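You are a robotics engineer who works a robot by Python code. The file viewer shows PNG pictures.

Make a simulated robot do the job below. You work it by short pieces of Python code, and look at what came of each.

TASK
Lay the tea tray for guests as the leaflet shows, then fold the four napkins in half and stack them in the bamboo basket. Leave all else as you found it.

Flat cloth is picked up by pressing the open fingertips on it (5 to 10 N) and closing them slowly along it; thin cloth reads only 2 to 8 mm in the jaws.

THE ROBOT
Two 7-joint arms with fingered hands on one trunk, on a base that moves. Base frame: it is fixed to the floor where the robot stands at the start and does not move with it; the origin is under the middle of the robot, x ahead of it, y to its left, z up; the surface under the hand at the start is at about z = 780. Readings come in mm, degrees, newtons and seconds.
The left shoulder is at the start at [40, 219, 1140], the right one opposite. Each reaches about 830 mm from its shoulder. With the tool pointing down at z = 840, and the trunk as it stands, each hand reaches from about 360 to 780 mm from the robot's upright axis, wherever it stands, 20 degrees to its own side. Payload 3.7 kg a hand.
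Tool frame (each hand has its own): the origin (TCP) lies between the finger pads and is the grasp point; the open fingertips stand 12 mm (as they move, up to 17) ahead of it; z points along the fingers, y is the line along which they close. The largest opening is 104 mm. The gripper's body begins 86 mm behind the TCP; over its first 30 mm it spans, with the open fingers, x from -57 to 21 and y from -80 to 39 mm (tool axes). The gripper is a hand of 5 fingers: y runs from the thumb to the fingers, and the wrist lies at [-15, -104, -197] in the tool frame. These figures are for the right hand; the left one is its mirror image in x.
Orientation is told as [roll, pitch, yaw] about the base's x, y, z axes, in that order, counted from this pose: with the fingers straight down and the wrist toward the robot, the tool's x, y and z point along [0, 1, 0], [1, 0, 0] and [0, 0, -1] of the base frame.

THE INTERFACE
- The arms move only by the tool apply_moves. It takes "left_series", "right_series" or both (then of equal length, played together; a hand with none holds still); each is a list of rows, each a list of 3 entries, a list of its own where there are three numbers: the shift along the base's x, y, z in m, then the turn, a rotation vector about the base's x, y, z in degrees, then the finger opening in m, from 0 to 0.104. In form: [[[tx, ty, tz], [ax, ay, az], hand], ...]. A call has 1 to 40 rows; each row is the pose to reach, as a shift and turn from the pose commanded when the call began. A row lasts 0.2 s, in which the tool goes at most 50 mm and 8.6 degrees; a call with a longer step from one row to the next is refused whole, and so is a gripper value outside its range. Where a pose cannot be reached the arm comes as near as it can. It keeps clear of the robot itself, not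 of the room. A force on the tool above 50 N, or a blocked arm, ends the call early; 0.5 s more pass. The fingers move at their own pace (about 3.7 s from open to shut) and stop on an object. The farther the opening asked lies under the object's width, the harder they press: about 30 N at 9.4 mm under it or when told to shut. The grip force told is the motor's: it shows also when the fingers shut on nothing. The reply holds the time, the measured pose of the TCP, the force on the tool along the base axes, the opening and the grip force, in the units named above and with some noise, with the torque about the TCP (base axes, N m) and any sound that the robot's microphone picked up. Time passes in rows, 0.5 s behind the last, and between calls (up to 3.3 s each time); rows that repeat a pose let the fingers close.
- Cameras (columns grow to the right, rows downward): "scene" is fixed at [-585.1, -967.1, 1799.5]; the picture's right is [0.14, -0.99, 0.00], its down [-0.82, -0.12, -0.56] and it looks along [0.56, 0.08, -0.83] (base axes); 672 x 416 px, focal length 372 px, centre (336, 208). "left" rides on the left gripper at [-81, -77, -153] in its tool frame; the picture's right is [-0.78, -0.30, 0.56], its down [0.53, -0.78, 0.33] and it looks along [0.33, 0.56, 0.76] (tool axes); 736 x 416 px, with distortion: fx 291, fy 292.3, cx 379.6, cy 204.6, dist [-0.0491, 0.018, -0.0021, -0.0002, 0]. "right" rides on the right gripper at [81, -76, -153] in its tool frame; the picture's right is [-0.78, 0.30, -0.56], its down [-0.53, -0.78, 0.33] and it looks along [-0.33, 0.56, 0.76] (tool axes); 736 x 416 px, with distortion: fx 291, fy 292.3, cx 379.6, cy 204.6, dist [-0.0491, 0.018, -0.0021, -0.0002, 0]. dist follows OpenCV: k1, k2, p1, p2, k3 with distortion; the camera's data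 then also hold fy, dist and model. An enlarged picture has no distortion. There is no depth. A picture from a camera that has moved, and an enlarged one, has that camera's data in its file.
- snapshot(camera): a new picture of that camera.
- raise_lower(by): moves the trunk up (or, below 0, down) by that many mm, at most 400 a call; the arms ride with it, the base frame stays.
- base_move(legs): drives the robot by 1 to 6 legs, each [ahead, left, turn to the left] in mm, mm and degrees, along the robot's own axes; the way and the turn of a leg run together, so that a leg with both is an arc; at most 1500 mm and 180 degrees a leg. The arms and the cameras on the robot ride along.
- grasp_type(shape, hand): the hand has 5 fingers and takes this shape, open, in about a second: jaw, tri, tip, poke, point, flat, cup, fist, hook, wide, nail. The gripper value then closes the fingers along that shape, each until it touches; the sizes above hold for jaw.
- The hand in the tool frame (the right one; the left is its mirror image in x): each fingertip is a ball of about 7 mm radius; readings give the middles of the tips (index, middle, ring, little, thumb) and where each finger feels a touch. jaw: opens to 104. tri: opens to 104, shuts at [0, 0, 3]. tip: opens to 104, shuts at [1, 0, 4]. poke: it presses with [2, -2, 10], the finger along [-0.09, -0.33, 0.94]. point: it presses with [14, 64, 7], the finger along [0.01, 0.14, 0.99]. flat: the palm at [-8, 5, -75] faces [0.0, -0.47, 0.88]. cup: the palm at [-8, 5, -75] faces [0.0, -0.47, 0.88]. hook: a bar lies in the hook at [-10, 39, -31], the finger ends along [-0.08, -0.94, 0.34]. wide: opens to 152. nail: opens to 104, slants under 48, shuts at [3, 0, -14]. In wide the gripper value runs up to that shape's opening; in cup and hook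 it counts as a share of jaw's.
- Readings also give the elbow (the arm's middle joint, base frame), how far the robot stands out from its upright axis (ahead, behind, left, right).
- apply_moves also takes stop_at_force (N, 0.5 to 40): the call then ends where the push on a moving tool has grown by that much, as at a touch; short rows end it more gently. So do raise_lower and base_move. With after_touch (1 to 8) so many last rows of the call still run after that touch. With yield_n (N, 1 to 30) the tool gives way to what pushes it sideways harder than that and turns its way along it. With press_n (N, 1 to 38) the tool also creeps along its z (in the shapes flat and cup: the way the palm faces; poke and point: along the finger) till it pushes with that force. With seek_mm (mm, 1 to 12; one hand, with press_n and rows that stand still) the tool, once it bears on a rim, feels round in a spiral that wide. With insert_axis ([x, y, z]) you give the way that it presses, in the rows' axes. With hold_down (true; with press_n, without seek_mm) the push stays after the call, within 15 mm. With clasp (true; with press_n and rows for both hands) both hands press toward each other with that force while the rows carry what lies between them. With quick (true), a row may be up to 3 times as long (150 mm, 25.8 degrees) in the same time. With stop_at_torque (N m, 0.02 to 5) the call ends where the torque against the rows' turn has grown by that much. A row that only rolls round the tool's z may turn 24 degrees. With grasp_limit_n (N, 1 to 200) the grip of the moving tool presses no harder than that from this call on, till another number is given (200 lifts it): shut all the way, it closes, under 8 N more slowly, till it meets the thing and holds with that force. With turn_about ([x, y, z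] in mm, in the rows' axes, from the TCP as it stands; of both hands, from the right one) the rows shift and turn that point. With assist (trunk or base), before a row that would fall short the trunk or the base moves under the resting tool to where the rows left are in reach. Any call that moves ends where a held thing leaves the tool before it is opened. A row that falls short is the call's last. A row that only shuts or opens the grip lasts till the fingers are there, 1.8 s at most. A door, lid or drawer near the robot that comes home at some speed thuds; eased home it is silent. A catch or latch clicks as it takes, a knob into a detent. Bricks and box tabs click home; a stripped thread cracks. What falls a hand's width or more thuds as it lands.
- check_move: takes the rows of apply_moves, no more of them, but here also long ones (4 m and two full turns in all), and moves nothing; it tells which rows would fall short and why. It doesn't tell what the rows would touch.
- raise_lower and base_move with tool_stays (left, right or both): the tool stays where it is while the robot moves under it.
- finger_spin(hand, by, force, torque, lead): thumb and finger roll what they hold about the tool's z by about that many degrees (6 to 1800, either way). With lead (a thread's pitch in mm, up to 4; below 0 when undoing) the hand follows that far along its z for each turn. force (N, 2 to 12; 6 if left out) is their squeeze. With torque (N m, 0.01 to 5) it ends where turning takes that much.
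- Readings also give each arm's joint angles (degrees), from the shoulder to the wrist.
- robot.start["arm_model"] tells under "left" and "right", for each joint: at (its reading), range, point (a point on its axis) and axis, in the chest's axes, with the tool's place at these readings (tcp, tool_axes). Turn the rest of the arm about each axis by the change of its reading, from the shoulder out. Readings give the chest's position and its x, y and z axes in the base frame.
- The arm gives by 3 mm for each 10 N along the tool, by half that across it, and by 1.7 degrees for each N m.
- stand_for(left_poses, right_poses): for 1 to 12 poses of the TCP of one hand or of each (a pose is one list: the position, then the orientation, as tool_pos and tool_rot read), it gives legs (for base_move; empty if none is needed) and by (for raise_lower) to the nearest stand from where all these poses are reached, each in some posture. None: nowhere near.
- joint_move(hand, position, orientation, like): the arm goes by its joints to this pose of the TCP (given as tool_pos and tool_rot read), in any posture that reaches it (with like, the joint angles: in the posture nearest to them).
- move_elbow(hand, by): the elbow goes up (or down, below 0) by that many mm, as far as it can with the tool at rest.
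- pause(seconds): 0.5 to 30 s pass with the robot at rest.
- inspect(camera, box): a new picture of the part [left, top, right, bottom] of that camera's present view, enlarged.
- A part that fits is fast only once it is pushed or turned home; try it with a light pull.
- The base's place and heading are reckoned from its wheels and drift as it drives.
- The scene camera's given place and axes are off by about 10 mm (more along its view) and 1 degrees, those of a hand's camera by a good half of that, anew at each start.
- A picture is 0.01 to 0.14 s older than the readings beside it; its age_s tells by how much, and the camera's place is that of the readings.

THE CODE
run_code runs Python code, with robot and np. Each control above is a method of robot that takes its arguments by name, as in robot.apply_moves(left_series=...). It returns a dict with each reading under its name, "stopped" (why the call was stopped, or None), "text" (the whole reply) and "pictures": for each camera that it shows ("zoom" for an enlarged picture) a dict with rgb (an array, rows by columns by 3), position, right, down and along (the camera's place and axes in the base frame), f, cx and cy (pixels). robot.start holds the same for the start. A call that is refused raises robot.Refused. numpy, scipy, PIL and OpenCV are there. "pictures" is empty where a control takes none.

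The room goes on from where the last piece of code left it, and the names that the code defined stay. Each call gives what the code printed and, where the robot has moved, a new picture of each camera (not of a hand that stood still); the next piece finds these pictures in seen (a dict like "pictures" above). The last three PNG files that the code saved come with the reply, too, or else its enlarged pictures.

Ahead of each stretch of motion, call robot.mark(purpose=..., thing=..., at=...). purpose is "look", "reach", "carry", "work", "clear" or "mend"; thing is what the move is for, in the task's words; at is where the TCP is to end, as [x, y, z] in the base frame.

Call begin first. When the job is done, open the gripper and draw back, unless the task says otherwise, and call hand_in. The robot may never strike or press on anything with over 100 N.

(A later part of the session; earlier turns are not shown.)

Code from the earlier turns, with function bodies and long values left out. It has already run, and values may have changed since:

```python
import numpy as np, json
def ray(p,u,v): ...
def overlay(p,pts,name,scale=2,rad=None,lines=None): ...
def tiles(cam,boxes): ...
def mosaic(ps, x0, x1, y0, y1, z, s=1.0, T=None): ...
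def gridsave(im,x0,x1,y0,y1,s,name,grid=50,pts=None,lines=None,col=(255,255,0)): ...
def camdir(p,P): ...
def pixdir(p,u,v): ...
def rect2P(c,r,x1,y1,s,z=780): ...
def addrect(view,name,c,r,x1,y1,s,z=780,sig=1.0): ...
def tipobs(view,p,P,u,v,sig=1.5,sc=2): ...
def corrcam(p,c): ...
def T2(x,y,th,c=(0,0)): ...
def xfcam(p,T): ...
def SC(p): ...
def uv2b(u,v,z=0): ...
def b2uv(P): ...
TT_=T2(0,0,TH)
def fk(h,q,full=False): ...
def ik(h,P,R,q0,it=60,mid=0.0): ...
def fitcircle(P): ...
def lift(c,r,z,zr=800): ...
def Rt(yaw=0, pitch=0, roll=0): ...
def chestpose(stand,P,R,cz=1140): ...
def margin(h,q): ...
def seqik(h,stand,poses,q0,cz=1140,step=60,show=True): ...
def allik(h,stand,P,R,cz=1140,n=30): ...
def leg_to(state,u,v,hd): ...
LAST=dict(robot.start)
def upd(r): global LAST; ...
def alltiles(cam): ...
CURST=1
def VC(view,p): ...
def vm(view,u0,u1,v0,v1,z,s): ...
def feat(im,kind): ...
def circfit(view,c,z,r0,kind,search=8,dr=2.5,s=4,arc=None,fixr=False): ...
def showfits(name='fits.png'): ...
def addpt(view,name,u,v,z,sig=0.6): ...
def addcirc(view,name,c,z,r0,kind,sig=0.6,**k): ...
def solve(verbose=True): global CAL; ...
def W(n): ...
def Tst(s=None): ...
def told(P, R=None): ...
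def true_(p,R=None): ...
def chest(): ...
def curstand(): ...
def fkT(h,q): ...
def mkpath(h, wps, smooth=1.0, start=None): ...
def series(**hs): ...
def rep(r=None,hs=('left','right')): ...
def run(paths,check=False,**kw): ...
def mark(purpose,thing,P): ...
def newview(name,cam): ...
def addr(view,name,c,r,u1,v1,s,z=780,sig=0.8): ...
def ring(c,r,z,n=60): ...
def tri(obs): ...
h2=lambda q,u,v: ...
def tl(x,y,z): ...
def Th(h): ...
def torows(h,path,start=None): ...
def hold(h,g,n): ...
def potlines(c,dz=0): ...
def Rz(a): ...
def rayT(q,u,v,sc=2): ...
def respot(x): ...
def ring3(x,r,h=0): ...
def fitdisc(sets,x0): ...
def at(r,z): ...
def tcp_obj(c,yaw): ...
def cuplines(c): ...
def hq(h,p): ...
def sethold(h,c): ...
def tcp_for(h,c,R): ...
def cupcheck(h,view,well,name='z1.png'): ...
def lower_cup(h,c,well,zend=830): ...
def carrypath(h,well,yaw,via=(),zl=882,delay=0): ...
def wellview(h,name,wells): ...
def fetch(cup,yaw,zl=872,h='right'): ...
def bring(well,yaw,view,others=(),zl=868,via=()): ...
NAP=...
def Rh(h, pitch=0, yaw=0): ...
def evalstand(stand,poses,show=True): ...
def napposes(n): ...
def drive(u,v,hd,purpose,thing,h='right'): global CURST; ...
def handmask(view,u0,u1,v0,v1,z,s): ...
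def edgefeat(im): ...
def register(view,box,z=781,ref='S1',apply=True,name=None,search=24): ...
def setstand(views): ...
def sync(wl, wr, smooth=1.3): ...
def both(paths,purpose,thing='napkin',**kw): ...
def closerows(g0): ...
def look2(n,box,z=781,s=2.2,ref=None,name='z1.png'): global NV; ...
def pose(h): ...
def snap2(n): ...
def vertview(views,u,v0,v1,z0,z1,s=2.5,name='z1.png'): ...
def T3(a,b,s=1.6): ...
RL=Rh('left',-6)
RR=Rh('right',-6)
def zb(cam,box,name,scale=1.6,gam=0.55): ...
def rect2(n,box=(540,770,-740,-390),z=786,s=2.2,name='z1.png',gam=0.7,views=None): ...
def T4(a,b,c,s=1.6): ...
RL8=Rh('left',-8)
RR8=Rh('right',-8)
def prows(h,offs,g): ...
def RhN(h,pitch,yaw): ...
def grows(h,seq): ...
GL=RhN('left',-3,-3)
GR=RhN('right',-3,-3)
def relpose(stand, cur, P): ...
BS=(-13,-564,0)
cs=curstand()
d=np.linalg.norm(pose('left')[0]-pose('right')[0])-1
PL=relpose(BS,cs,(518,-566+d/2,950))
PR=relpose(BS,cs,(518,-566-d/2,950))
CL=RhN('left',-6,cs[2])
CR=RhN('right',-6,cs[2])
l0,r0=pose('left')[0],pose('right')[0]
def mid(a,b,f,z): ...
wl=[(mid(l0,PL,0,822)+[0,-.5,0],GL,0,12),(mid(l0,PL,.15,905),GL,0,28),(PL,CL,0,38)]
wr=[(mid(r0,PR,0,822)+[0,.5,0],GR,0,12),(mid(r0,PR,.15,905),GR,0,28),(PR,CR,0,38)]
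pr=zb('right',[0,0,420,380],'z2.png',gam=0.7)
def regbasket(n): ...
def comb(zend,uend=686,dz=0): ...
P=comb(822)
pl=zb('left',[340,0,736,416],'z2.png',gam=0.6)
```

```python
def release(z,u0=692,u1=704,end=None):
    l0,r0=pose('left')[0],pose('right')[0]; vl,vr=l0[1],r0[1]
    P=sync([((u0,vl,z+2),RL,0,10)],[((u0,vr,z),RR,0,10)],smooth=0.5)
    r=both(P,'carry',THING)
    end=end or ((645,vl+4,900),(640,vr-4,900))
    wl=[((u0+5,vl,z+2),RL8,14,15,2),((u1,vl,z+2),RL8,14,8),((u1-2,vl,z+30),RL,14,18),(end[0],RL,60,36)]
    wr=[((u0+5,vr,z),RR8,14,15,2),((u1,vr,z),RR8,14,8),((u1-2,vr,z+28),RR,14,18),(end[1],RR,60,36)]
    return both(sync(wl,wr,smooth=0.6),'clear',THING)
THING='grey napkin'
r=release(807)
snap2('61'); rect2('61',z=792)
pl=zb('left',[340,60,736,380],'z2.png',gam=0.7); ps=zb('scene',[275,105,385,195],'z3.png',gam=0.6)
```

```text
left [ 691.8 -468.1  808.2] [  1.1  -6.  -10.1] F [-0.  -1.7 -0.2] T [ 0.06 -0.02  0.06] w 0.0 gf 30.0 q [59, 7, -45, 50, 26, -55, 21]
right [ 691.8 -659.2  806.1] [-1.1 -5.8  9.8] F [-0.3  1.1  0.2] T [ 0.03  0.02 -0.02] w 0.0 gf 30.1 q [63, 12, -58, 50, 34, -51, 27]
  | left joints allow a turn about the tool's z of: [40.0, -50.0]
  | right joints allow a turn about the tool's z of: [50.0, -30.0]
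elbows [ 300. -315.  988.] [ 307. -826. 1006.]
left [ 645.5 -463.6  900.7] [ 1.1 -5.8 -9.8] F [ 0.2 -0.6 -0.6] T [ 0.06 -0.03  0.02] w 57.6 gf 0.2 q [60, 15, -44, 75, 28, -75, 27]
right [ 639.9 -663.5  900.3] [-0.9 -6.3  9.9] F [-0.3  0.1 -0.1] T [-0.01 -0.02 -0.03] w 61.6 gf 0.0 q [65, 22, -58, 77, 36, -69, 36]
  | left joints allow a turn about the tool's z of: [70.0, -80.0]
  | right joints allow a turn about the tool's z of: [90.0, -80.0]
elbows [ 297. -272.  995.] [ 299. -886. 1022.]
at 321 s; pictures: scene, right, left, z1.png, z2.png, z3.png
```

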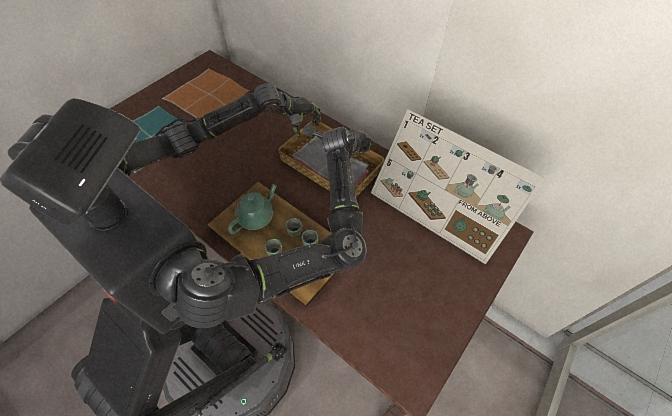

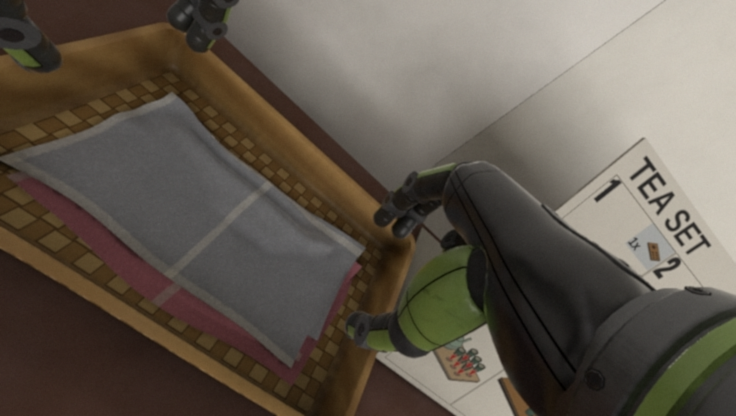

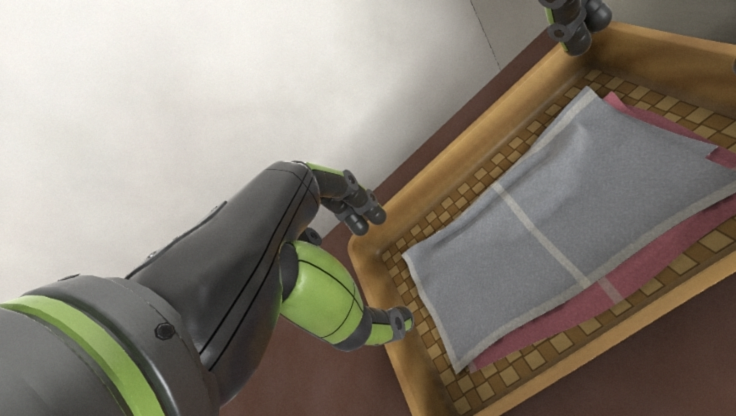

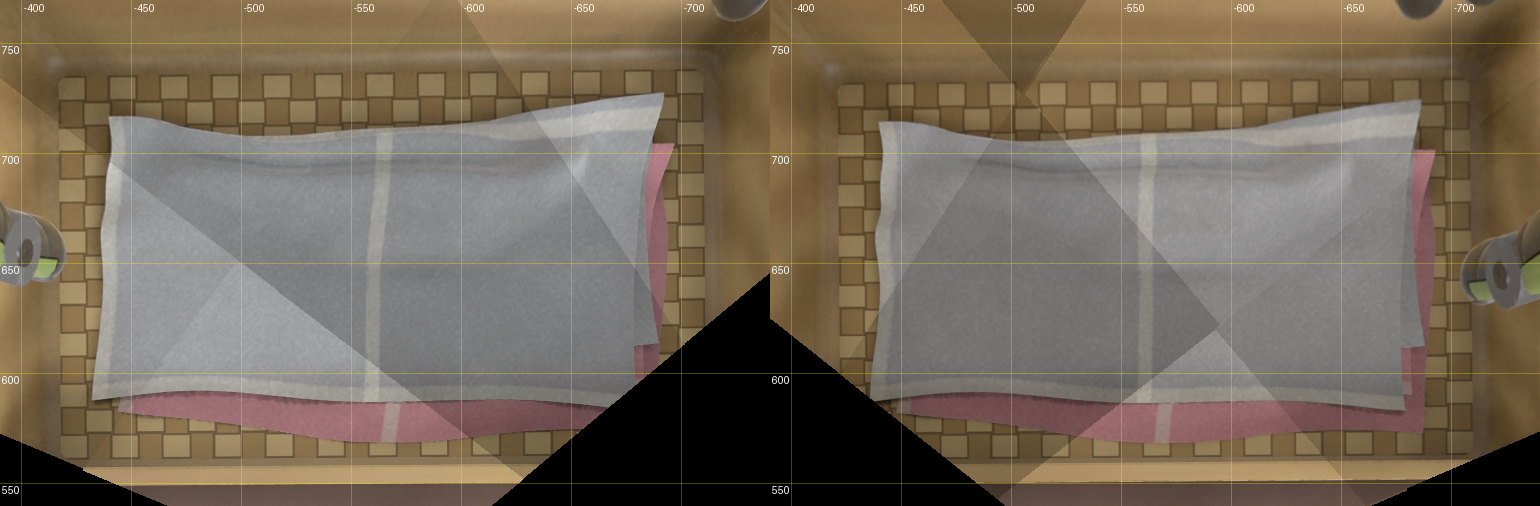

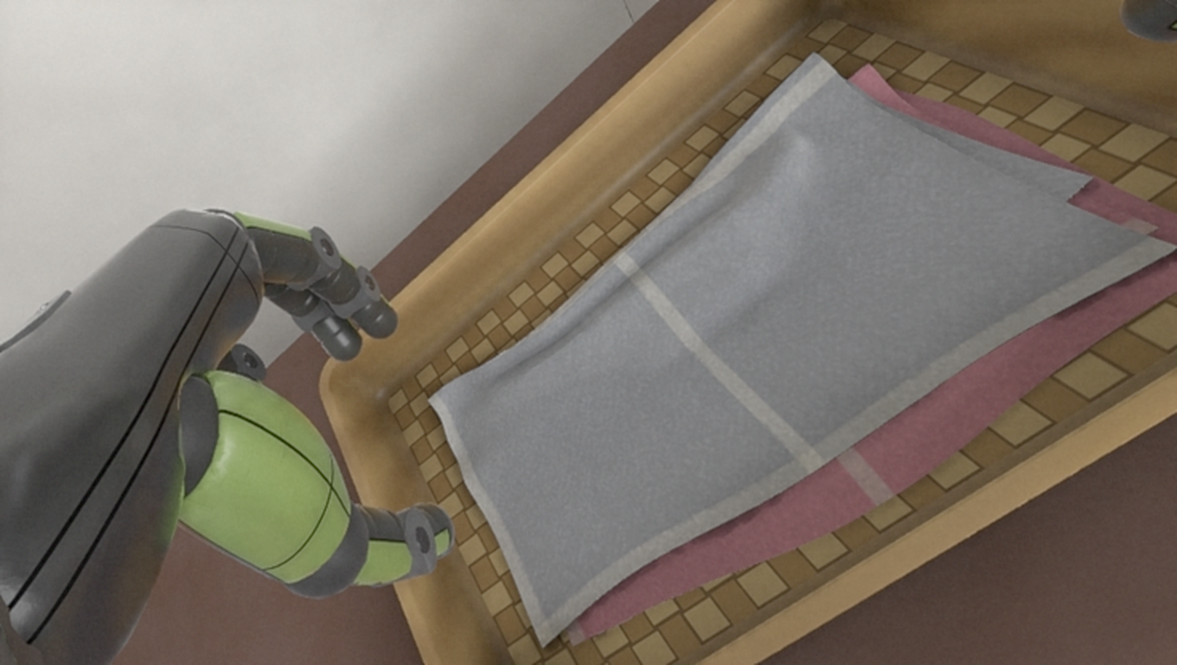

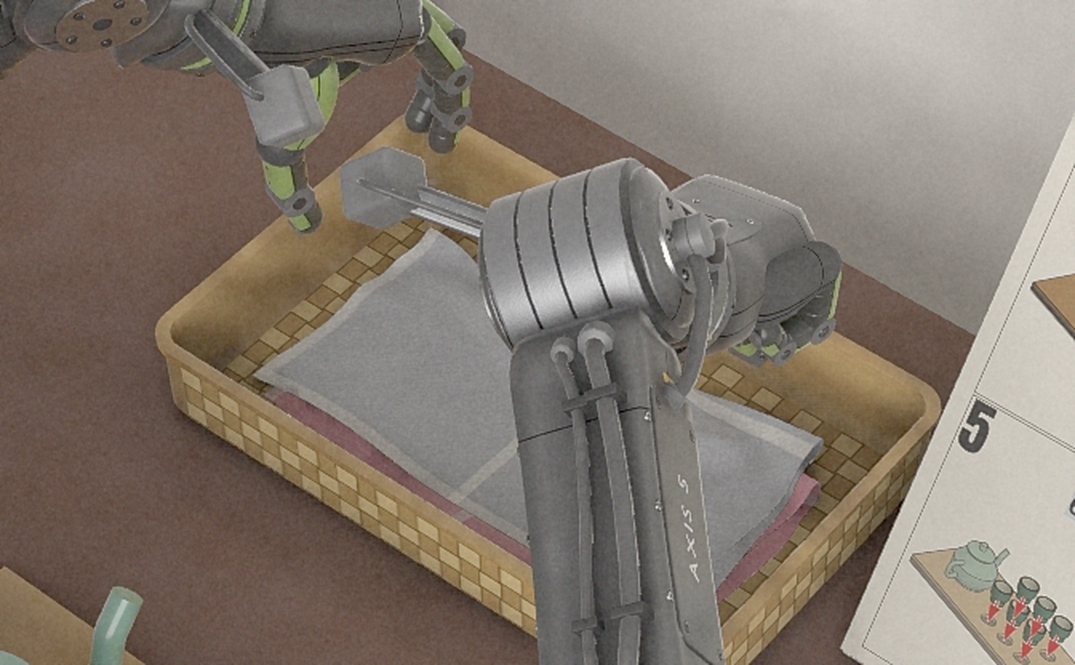

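```python
pl=zb('left',[640,100,736,190],'z1.png',gam=0.6); pr=zb('right',[250,300,370,390],'z2.png',gam=0.6); zb('right',[0,130,90,210],'z3.png',gam=0.6);
```

```text
at 321 s; pictures: z1.png, z2.png, z3.png
```

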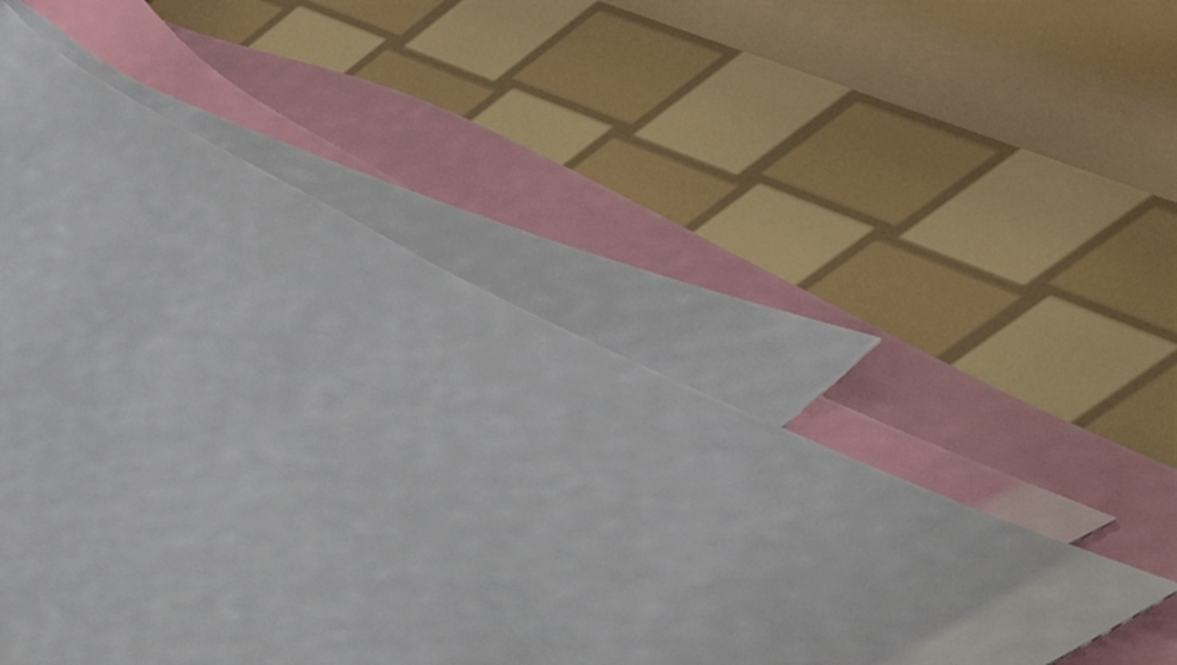

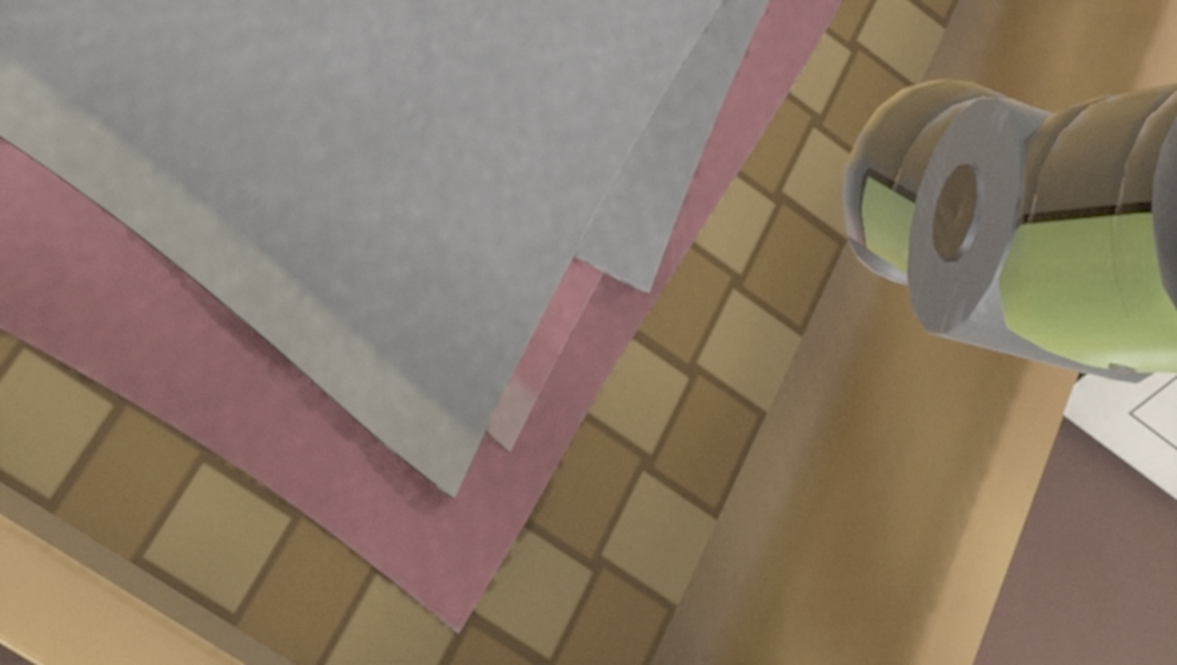

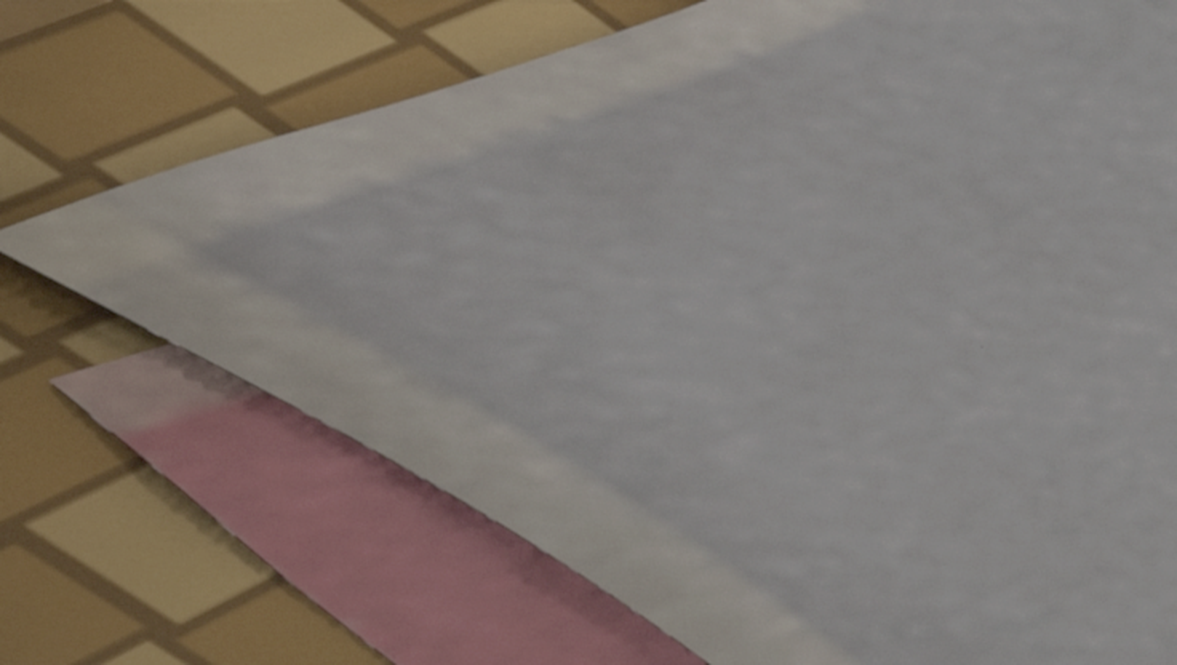

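```python
qr=VC('R61',pr); ql=VC('L61',pl)
def onz(q,px,z,s=1.6):
    o,d=ray(q,px[0]/s,px[1]/s); t=(z-o[2])/d[2]; return b2uv(o+t*d)
a=onz(qr,(455,497),789); b=onz(qr,(650,293),790); print(a,b,np.linalg.norm(a-b), np.linalg.norm(onz(qr,(511,451),787)-onz(qr,(458,633),785)))
print(T3((881,340),(650,293)),T3((1116,518),(511,451)))
def poses2(n):
    return [[((NAP[n][k][0]-2,NAP[n][k][1],795),-6),((NAP[n][k][0]+34,NAP[n][k][1],795),-6),((NAP[n][k][0],NAP[n][k][1],930),-6)] for k in (0,1)]
for st in [(-10,-150,18),(-10,-120,12),(-10,-100,10),(-10,-150,10)]: evalstand(st,poses2('orange'))
for st in [(-110,-230,25),(-130,-200,20),(-150,-160,15),(-170,-120,10),(-200,-100,5)]: evalstand(st,poses2('teal'))
a=vm('S1',150,800,-120,260,781,1.5); gridsave(a,150,800,-120,260,1.5,'z1.png')
```

```text
[ 584.13 -679.75  789.  ] [ 613.73 -688.64  790.  ] 30.922974702435134 18.48866757697642
[ 611.93 -686.01  797.41] [ 589.66 -680.34  796.82]
(-10, -150, 18) left e0 m39 j2 16 j4 46 j6 -43 elv 226 | e0 m6 j2 -2 j4 8 j6 -38 elv 144 | e0 m43 j2 20 j4 56 j6 -56 elv 254
(-10, -150, 18) right e0 m38 j2 15 j4 71 j6 -70 elv -321 | e0 m35 j2 12 j4 60 j6 -64 elv -302 | e0 m30 j2 16 j4 79 j6 -85 elv -320
(-10, -120, 12) left e0 m48 j2 25 j4 60 j6 -45 elv 274 | e0 m39 j2 16 j4 42 j6 -42 elv 236 | e0 m51 j2 28 j4 68 j6 -60 elv 294
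(-10, -120, 12) right e0 m34 j2 11 j4 68 j6 -68 elv -310 | e0 m31 j2 8 j4 56 j6 -61 elv -288 | e0 m33 j2 13 j4 76 j6 -82 elv -312
(-10, -100, 10) left e0 m50 j2 27 j4 64 j6 -47 elv 295 | e0 m42 j2 19 j4 49 j6 -44 elv 260 | e0 m53 j2 30 j4 72 j6 -62 elv 313
(-10, -100, 10) right e0 m35 j2 12 j4 69 j6 -67 elv -305 | e0 m31 j2 8 j4 57 j6 -60 elv -283 | e0 m34 j2 13 j4 77 j6 -81 elv -308
(-10, -150, 10) left e0 m53 j2 30 j4 60 j6 -44 elv 260 | e0 m41 j2 22 j4 43 j6 -42 elv 223 | e0 m55 j2 34 j4 69 j6 -60 elv 280
(-10, -150, 10) right e0 m26 j2 3 j4 59 j6 -65 elv -306 | e0 m21 j2 -2 j4 45 j6 -58 elv -280 | e0 m28 j2 5 j4 68 j6 -80 elv -311
(-110, -230, 25) left e0 m52 j2 44 j4 92 j6 -46 elv 257 | e0 m61 j2 38 j4 83 j6 -46 elv 243 | e0 m45 j2 46 j4 99 j6 -62 elv 275
(-110, -230, 25) right e0 m12 j2 13 j4 104 j6 -103 elv -361 | e0 m17 j2 15 j4 100 j6 -98 elv -367 | e0 m13 j2 16 j4 112 j6 -102 elv -338
(-130, -200, 20) left e0 m49 j2 46 j4 95 j6 -48 elv 287 | e0 m57 j2 40 j4 87 j6 -47 elv 272 | e0 m42 j2 48 j4 102 j6 -64 elv 303
(-130, -200, 20) right e0 m16 j2 14 j4 104 j6 -99 elv -366 | e0 m21 j2 15 j4 99 j6 -94 elv -369 | e0 m16 j2 17 j4 111 j6 -99 elv -352
(-150, -160, 15) left e0 m45 j2 46 j4 99 j6 -50 elv 321 | e0 m54 j2 41 j4 90 j6 -50 elv 306 | e0 m38 j2 49 j4 106 j6 -67 elv 336
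(-150, -160, 15) right e0 m21 j2 16 j4 104 j6 -94 elv -368 | e0 m26 j2 17 j4 98 j6 -89 elv -367 | e0 m5 j2 14 j4 112 j6 -110 elv -344
(-170, -120, 10) left e0 m43 j2 47 j4 101 j6 -54 elv 351 | e0 m51 j2 42 j4 93 j6 -52 elv 335 | e0 m35 j2 49 j4 109 j6 -70 elv 364
(-170, -120, 10) right e0 m27 j2 18 j4 103 j6 -88 elv -366 | e0 m32 j2 18 j4 97 j6 -83 elv -361 | e0 m11 j2 16 j4 111 j6 -104 elv -348
(-200, -100, 5) left e0 m44 j2 48 j4 100 j6 -54 elv 361 | e0 m53 j2 43 j4 91 j6 -53 elv 344 | e0 m37 j2 50 j4 107 j6 -70 elv 373
(-200, -100, 5) right e0 m33 j2 15 j4 96 j6 -82 elv -357 | e0 m37 j2 14 j4 88 j6 -77 elv -348 | e0 m18 j2 14 j4 104 j6 -97 elv -347
at 321 s; pictures: z1.png
```

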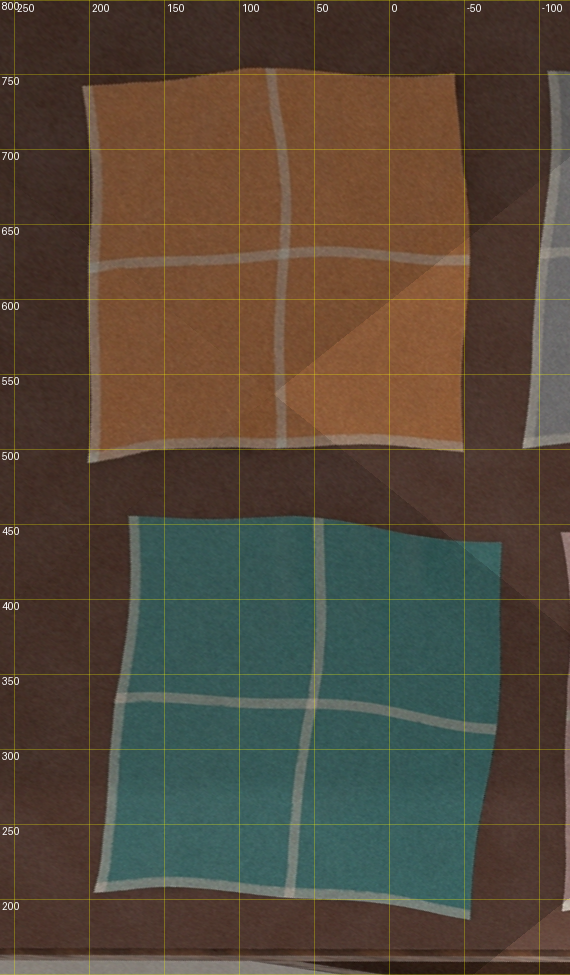

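```python
zb('scene',[342,150,374,184],'z1.png',gam=0.6); zb('right',[300,225,380,325],'z2.png',gam=0.6); zb('scene',[298,125,332,160],'z3.png',gam=0.6);
```

```text
at 321 s; pictures: z1.png, z2.png, z3.png
```

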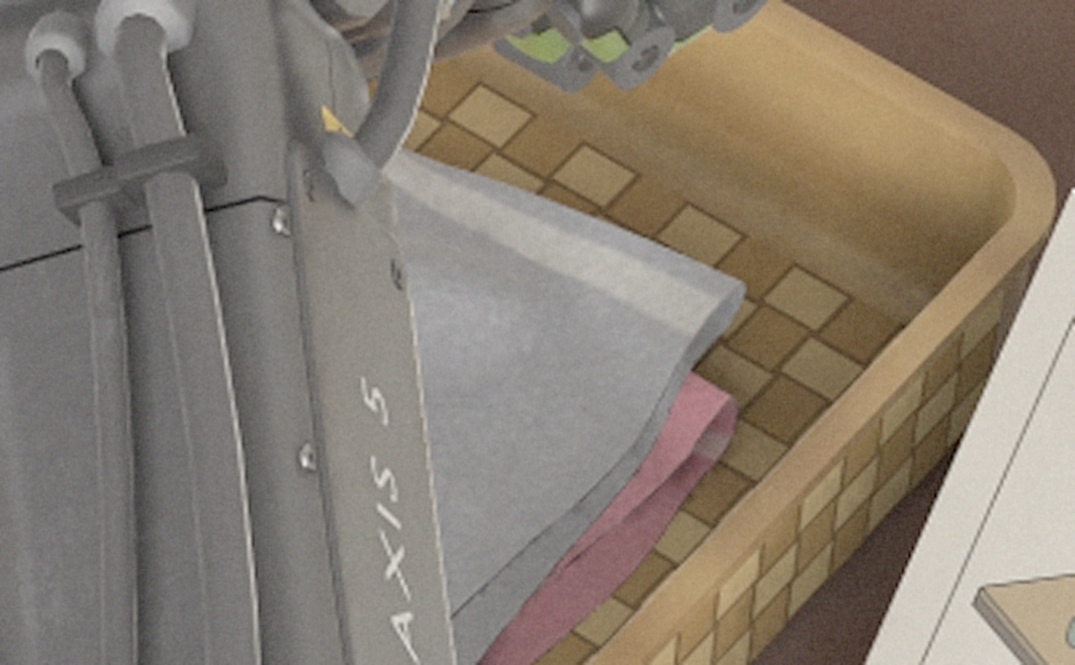

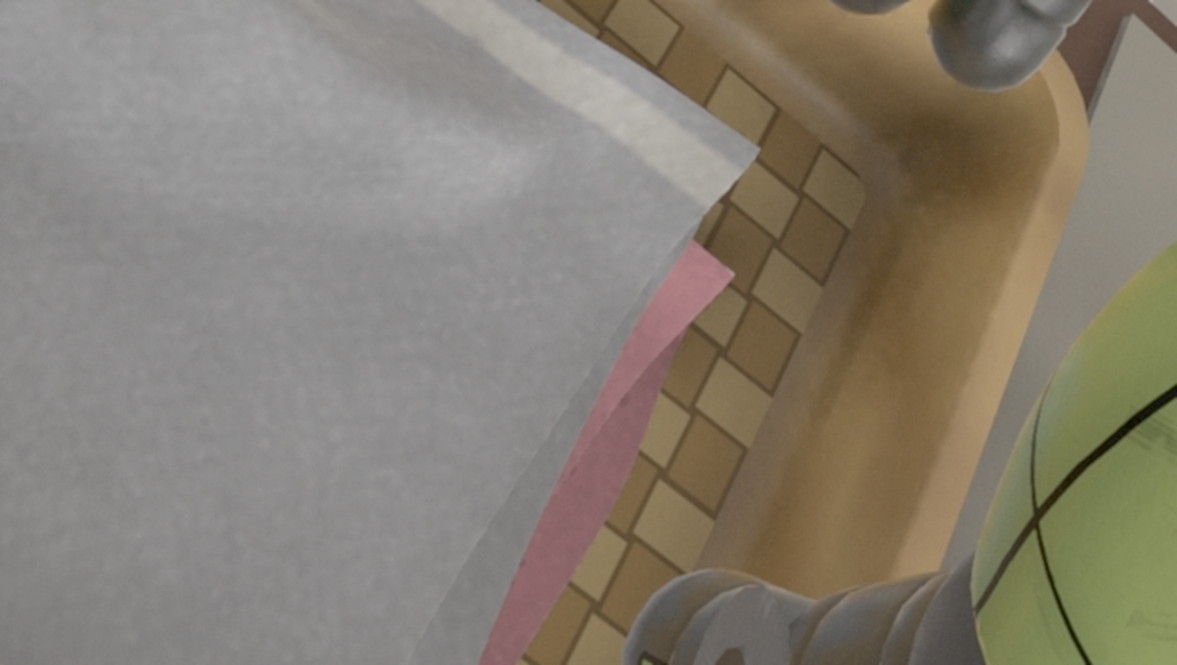

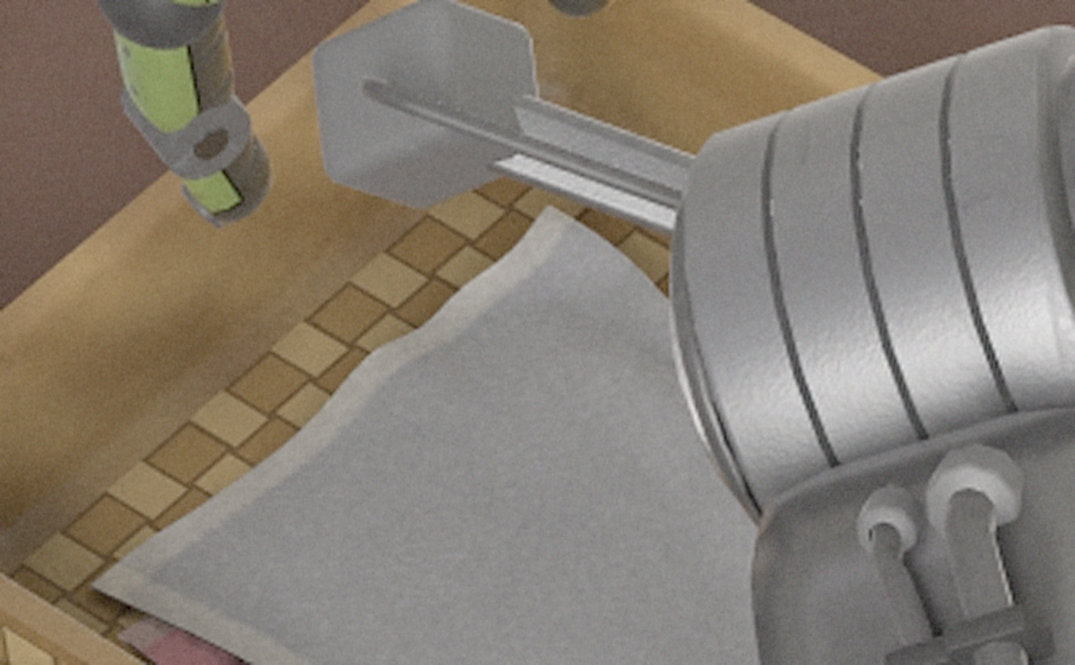

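```python
r=drive(-14,-120,12,'reach','orange napkin')
snap2('62')
pR=register('R62',(470,780,-80,230)); pL=register('L62',(470,780,-80,230)); setstand(['R62','L62'])
rect2('62',box=(460,790,-90,240),z=781,s=1.7,views=['L62','R62','S1']); rep()
print([ (k,LAST[k]) for k in LAST if k.startswith('stands')])
```

```text
stand 6 [ -14.2 -105.1   13. ] elbows [223. 243. 995.] [ 363. -355. 1023.]
left [605.9 135.5 900. ] [ 0.9 -5.8  3.1] F [ 0.5 -0.1 -0.5] T [0.03 0.02 0.02] w 57.6 gf 0.0 q [59, 15, -44, 75, 28, -75, 27]
right [644.6 -60.  900.7] [-1.1 -6.  22.9] F [-0.1 -0.1  0. ] T [0.02 0.03 0.01] w 61.6 gf 0.1 q [65, 22, -58, 77, 36, -69, 36]
R62 shift [  5.4  -20.01  -1.11] score 0.61 n 10791 at [643.  98.]
L62 shift [  3.18 -21.25  -1.01] score 0.61 n 9349 at [639.  85.]
stand [-5.    0.45 -0.73] [ -13.5 -113.5   11.9]
left [610.  114.8 900. ] [ 0.9 -5.8  2.1] F [ 0.5 -0.2 -0.5] T [0.03 0.02 0.02] w 57.6 gf 0.0 q [59, 15, -44, 75, 28, -75, 27]
right [646.9 -80.  900.7] [-1.1 -6.  21.8] F [-0.1 -0.   0. ] T [0.02 0.03 0.01] w 61.6 gf 0.1 q [65, 22, -58, 77, 36, -69, 36]
[('stands out', [730.0, 360.0, 370.0, 400.0])]
at 324 s; pictures: scene, right, left, z1.png
```

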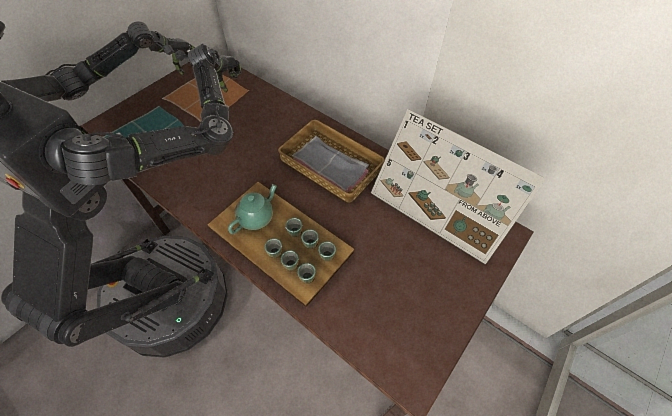

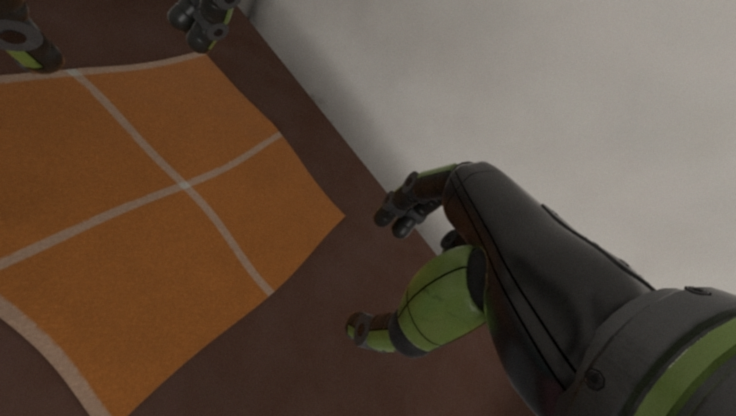

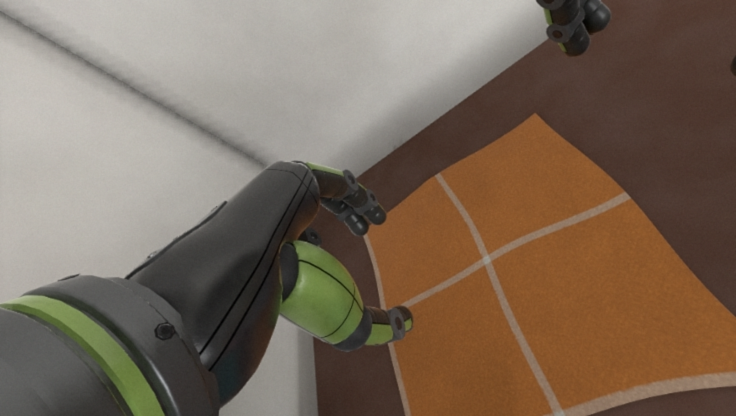

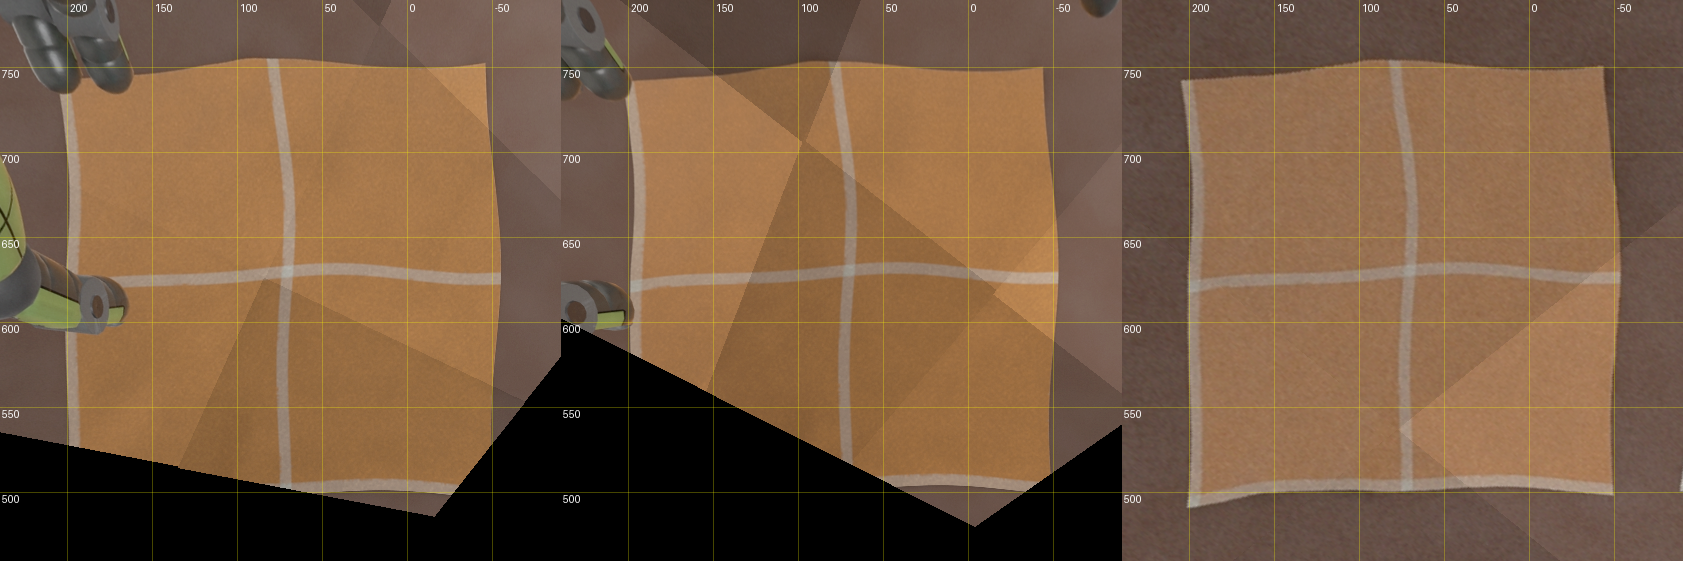

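```python
def rake(ML,MR,psi,thing,back=37,push=34,g=58):
    global GL,GR
    GL=RhN('left',-6,psi); GR=RhN('right',-6,psi); n=Rz(psi)@[1,0,0]; T={}
    for h,M,R_,z in(('left',ML,GL,798.5),('right',MR,GR,796.5)):
        p=np.r_[M,0]-back*n-R_@np.array([0,-(g/2+8),3]); p[2]=z; T[h]=p
    P=sync([(T['left']+[0,0,30],GL,g,34),(T['left'],GL,g,16)],[(T['right']+[0,0,30],GR,g,34),(T['right'],GR,g,16)],smooth=0.9)
    end=series(**{h:P[h]+[(T[h]+push*n,P[h][-1][1],g/1000)] for h in P}); c=robot.check_move(**end)
    if 'every row is in reach' not in c['text']: print(c['text']); return
    r=both(P,'reach',thing)
    mark('work',thing,T['right']+push*n)
    fr=[0,0,0,.12,.32,.55,.78,.93,1]
    r=upd(robot.apply_moves(left_series=prows('left',[push*f*n for f in fr],g),right_series=prows('right',[push*f*n for f in fr],g),press_n=3.5)); rep(r)
    print({k:LAST[k] for k in LAST if 'fingertips' in k})
THING='orange napkin'
rake((620,173),(623,-27),1,THING)
snap2('63'); rect2('63',box=(520,770,-80,230),z=781,s=2.4)
zb('left',[520,0,736,150],'z2.png',gam=0.7); zb('right',[0,0,280,180],'z3.png',gam=0.6);
```

```text
left [618.5 164.9 798.8] [ 1.2 -5.8 -9. ] F [ 0.5 -0.5 -0.7] T [0.07 0.   0.02] w 57.8 gf 0.1 q [54, 18, -42, 61, 40, -54, 4]
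right [621.7 -22.  795.6] [-0.9 -5.8 11. ] F [-0.3 -0.1 -0.1] T [ 0.03 -0.02 -0.01] w 57.8 gf 0.0 q [57, 10, -63, 67, 18, -67, 54]
  | left joints allow a turn about the tool's z of: [40.0, -90.0]
  | right joints allow a turn about the tool's z of: [60.0, -80.0]
elbows [207. 242. 971.] [ 338. -305.  975.]
left [653.2 164.7 796.6] [ 1.1 -5.6 -9. ] F [-1.8  0.1  2.4] T [ 0.02  0.11 -0.01] w 57.0 gf 0.0 q [60, 12, -42, 43, 43, -49, -4]
right [656.5 -21.6 794.4] [-1.  -6.  11.1] F [-0.9 -0.4  2.6] T [0.01 0.11 0.  ] w 58.0 gf 0.0 q [60, 6, -61, 55, 20, -61, 50]
  | left_touch: [-, -, -, -, [-4.3, -40.1, 11.8]]
  | left joints allow a turn about the tool's z of: [20.0, -70.0]
  | right joints allow a turn about the tool's z of: [40.0, -60.0]
{'left_fingertips': [[-9.0, 35.6, 4.3], [8.5, 35.9, 4.0], [25.3, -6.5, -56.8], [36.0, -8.0, -62.3], [-0.3, -35.7, 2.9]], 'right_fingertips': [[8.9, 35.5, 4.0], [-9.6, 35.9, 4.4], [-24.8, -7.1, -55.2], [-35.3, -7.5, -62.2], [0.1, -35.8, 3.0]]}
at 328 s; pictures: scene, right, left, z1.png, z2.png, z3.png
```

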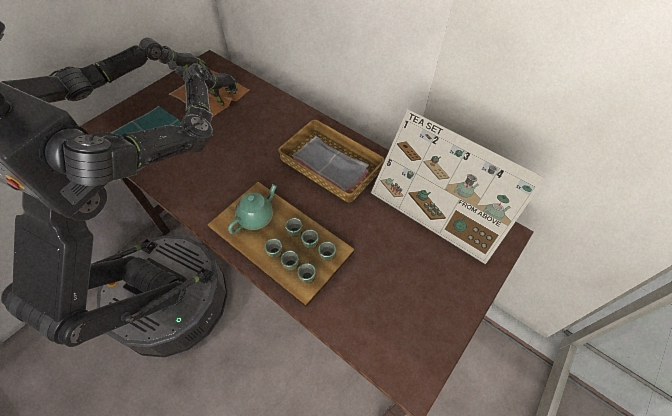

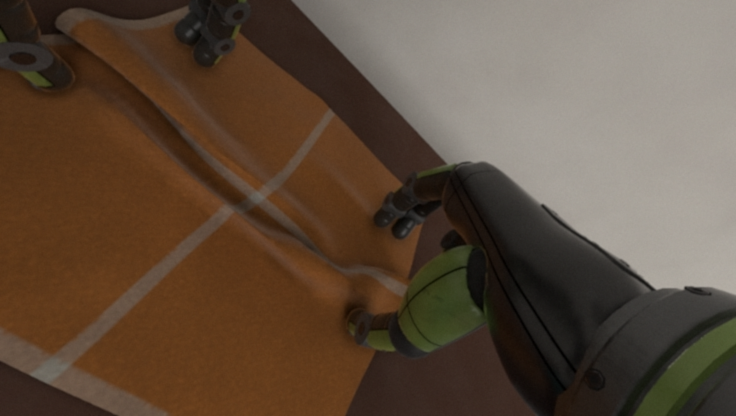

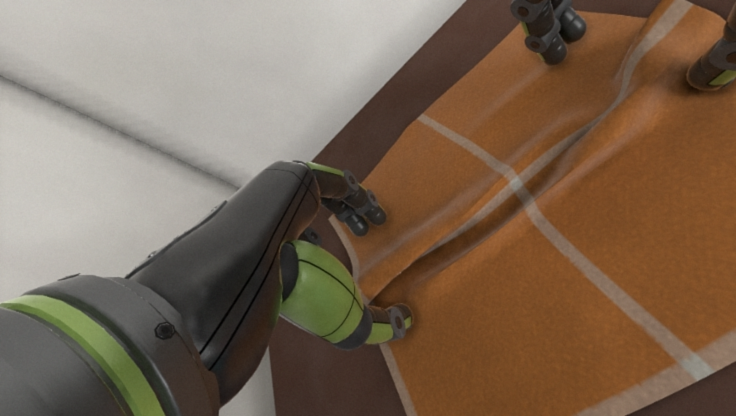

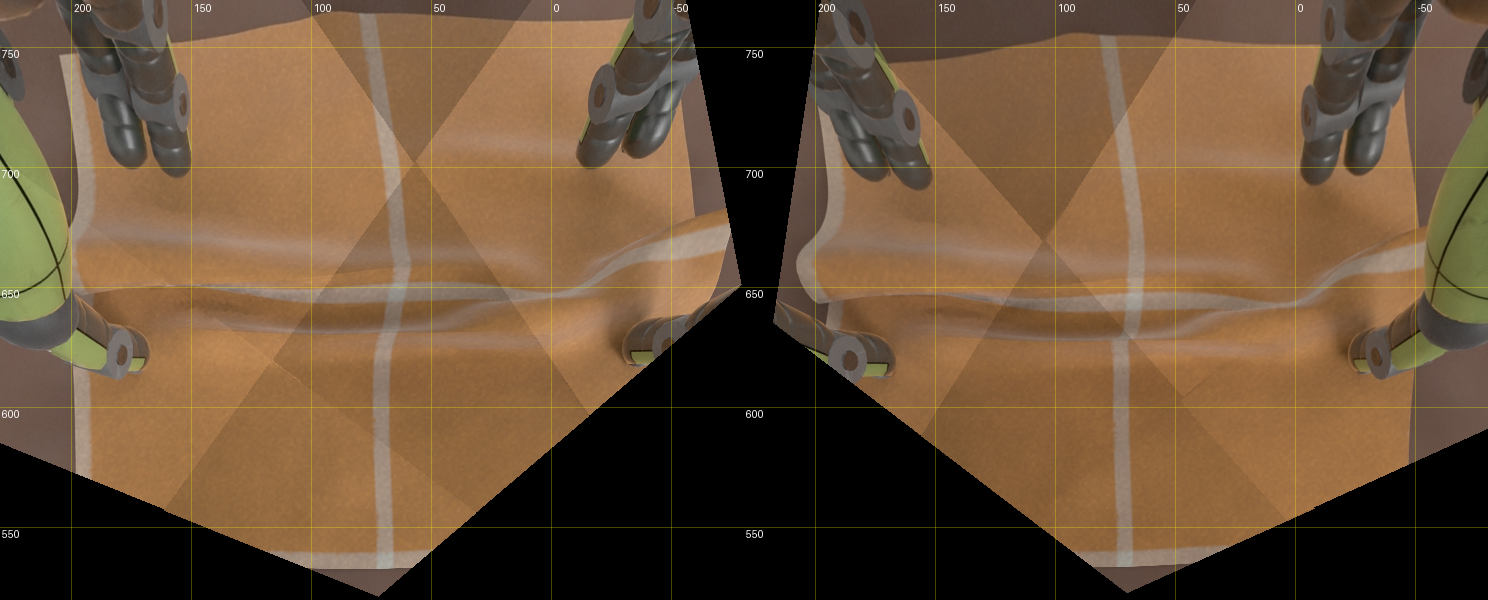

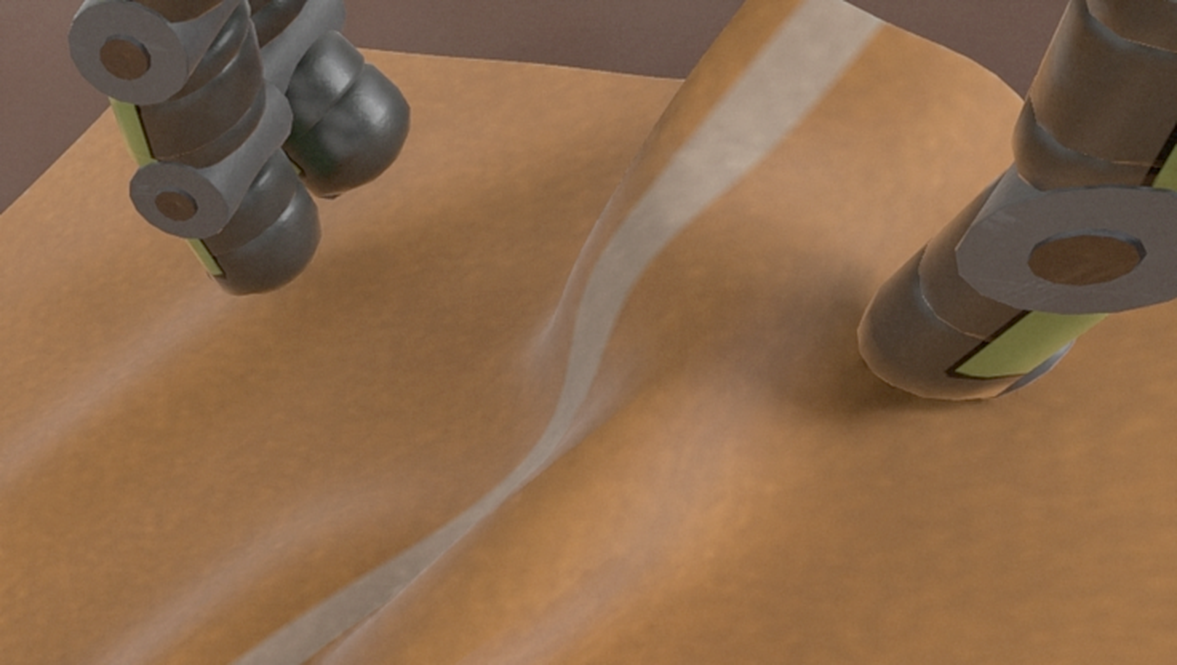

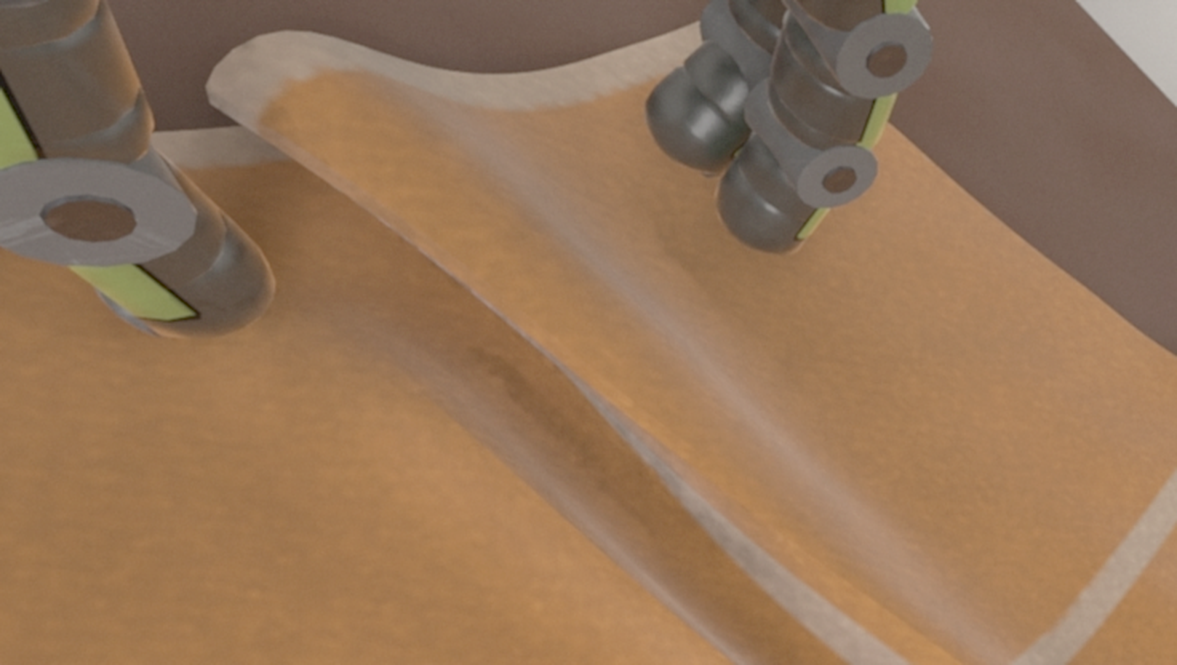

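```python
def thumbpos(h):
    P,R=pose(h); return P+R@np.array(LAST[h+'_fingertips'][4])
def gather(zs,gs,pits,psi):
    paths={}
    for h in('left','right'):
        t=thumbpos(h); p=[]
        for z,g,pi in zip(zs[h],gs,pits):
            R_=RhN(h,pi,psi); q=t-R_@np.array([0,-(g/2+7),3]); q[2]=z; p.append((q,R_,g/1000))
        paths[h]=p
    return paths
gs=[53,48,43,38,33,28,24,20,16,16]; pits=[-6,-5,-4,-3.5,-3,-3,-3,-3,-3,-3]
zs={'left':[802,807,809,809,809,808,804,800,796.5,795],'right':[799,803,804,804,803,801,799,796.5,794,793]}
P=gather(zs,gs,pits,1); print(np.round([p[0] for p in P['right']],0).tolist())
r=both(P,'work',THING)
print({k:LAST[k] for k in LAST if 'fingertips' in k})
snap2('64'); rect2('64',box=(540,740,-80,230),z=781,s=2.4)
zb('left',[540,0,736,150],'z2.png',gam=0.7); zb('right',[0,0,280,180],'z3.png',gam=0.6);
```

```text
[[654.0, -22.0, 799.0], [652.0, -22.0, 803.0], [650.0, -23.0, 804.0], [647.0, -23.0, 804.0], [645.0, -24.0, 803.0], [642.0, -24.0, 801.0], [640.0, -25.0, 799.0], [638.0, -25.0, 796.0], [636.0, -26.0, 794.0], [636.0, -26.0, 793.0]]
left [632.9 168.8 793.5] [ 0.6 -3.1 -9. ] F [ 0.1 -0.6 -0.4] T [ 0.09 -0.    0.03] w 12.8 gf 2.9 q [58, 15, -42, 50, 42, -54, -2]
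right [636.4 -25.7 791.5] [-0.6 -2.8 11. ] F [-0.5  0.1  0.2] T [ 0.    0.   -0.01] w 13.9 gf 6.4 q [58, 8, -61, 60, 21, -65, 50]
  | left joints allow a turn about the tool's z of: [30.0, -70.0]
  | right joints allow a turn about the tool's z of: [50.0, -70.0]
elbows [227. 225. 986.] [ 343. -294.  983.]
{'left_fingertips': [[-7.3, 11.0, 3.0], [8.9, 10.6, 2.0], [25.2, -6.6, -60.2], [36.2, -7.6, -66.3], [-0.7, -6.0, 1.3]], 'right_fingertips': [[8.9, 11.3, 1.2], [-8.8, 11.0, 1.8], [-25.7, -7.2, -59.5], [-36.0, -7.8, -65.9], [1.3, -2.9, -0.9]]}
at 331 s; pictures: scene, right, left, z1.png, z2.png, z3.png
```

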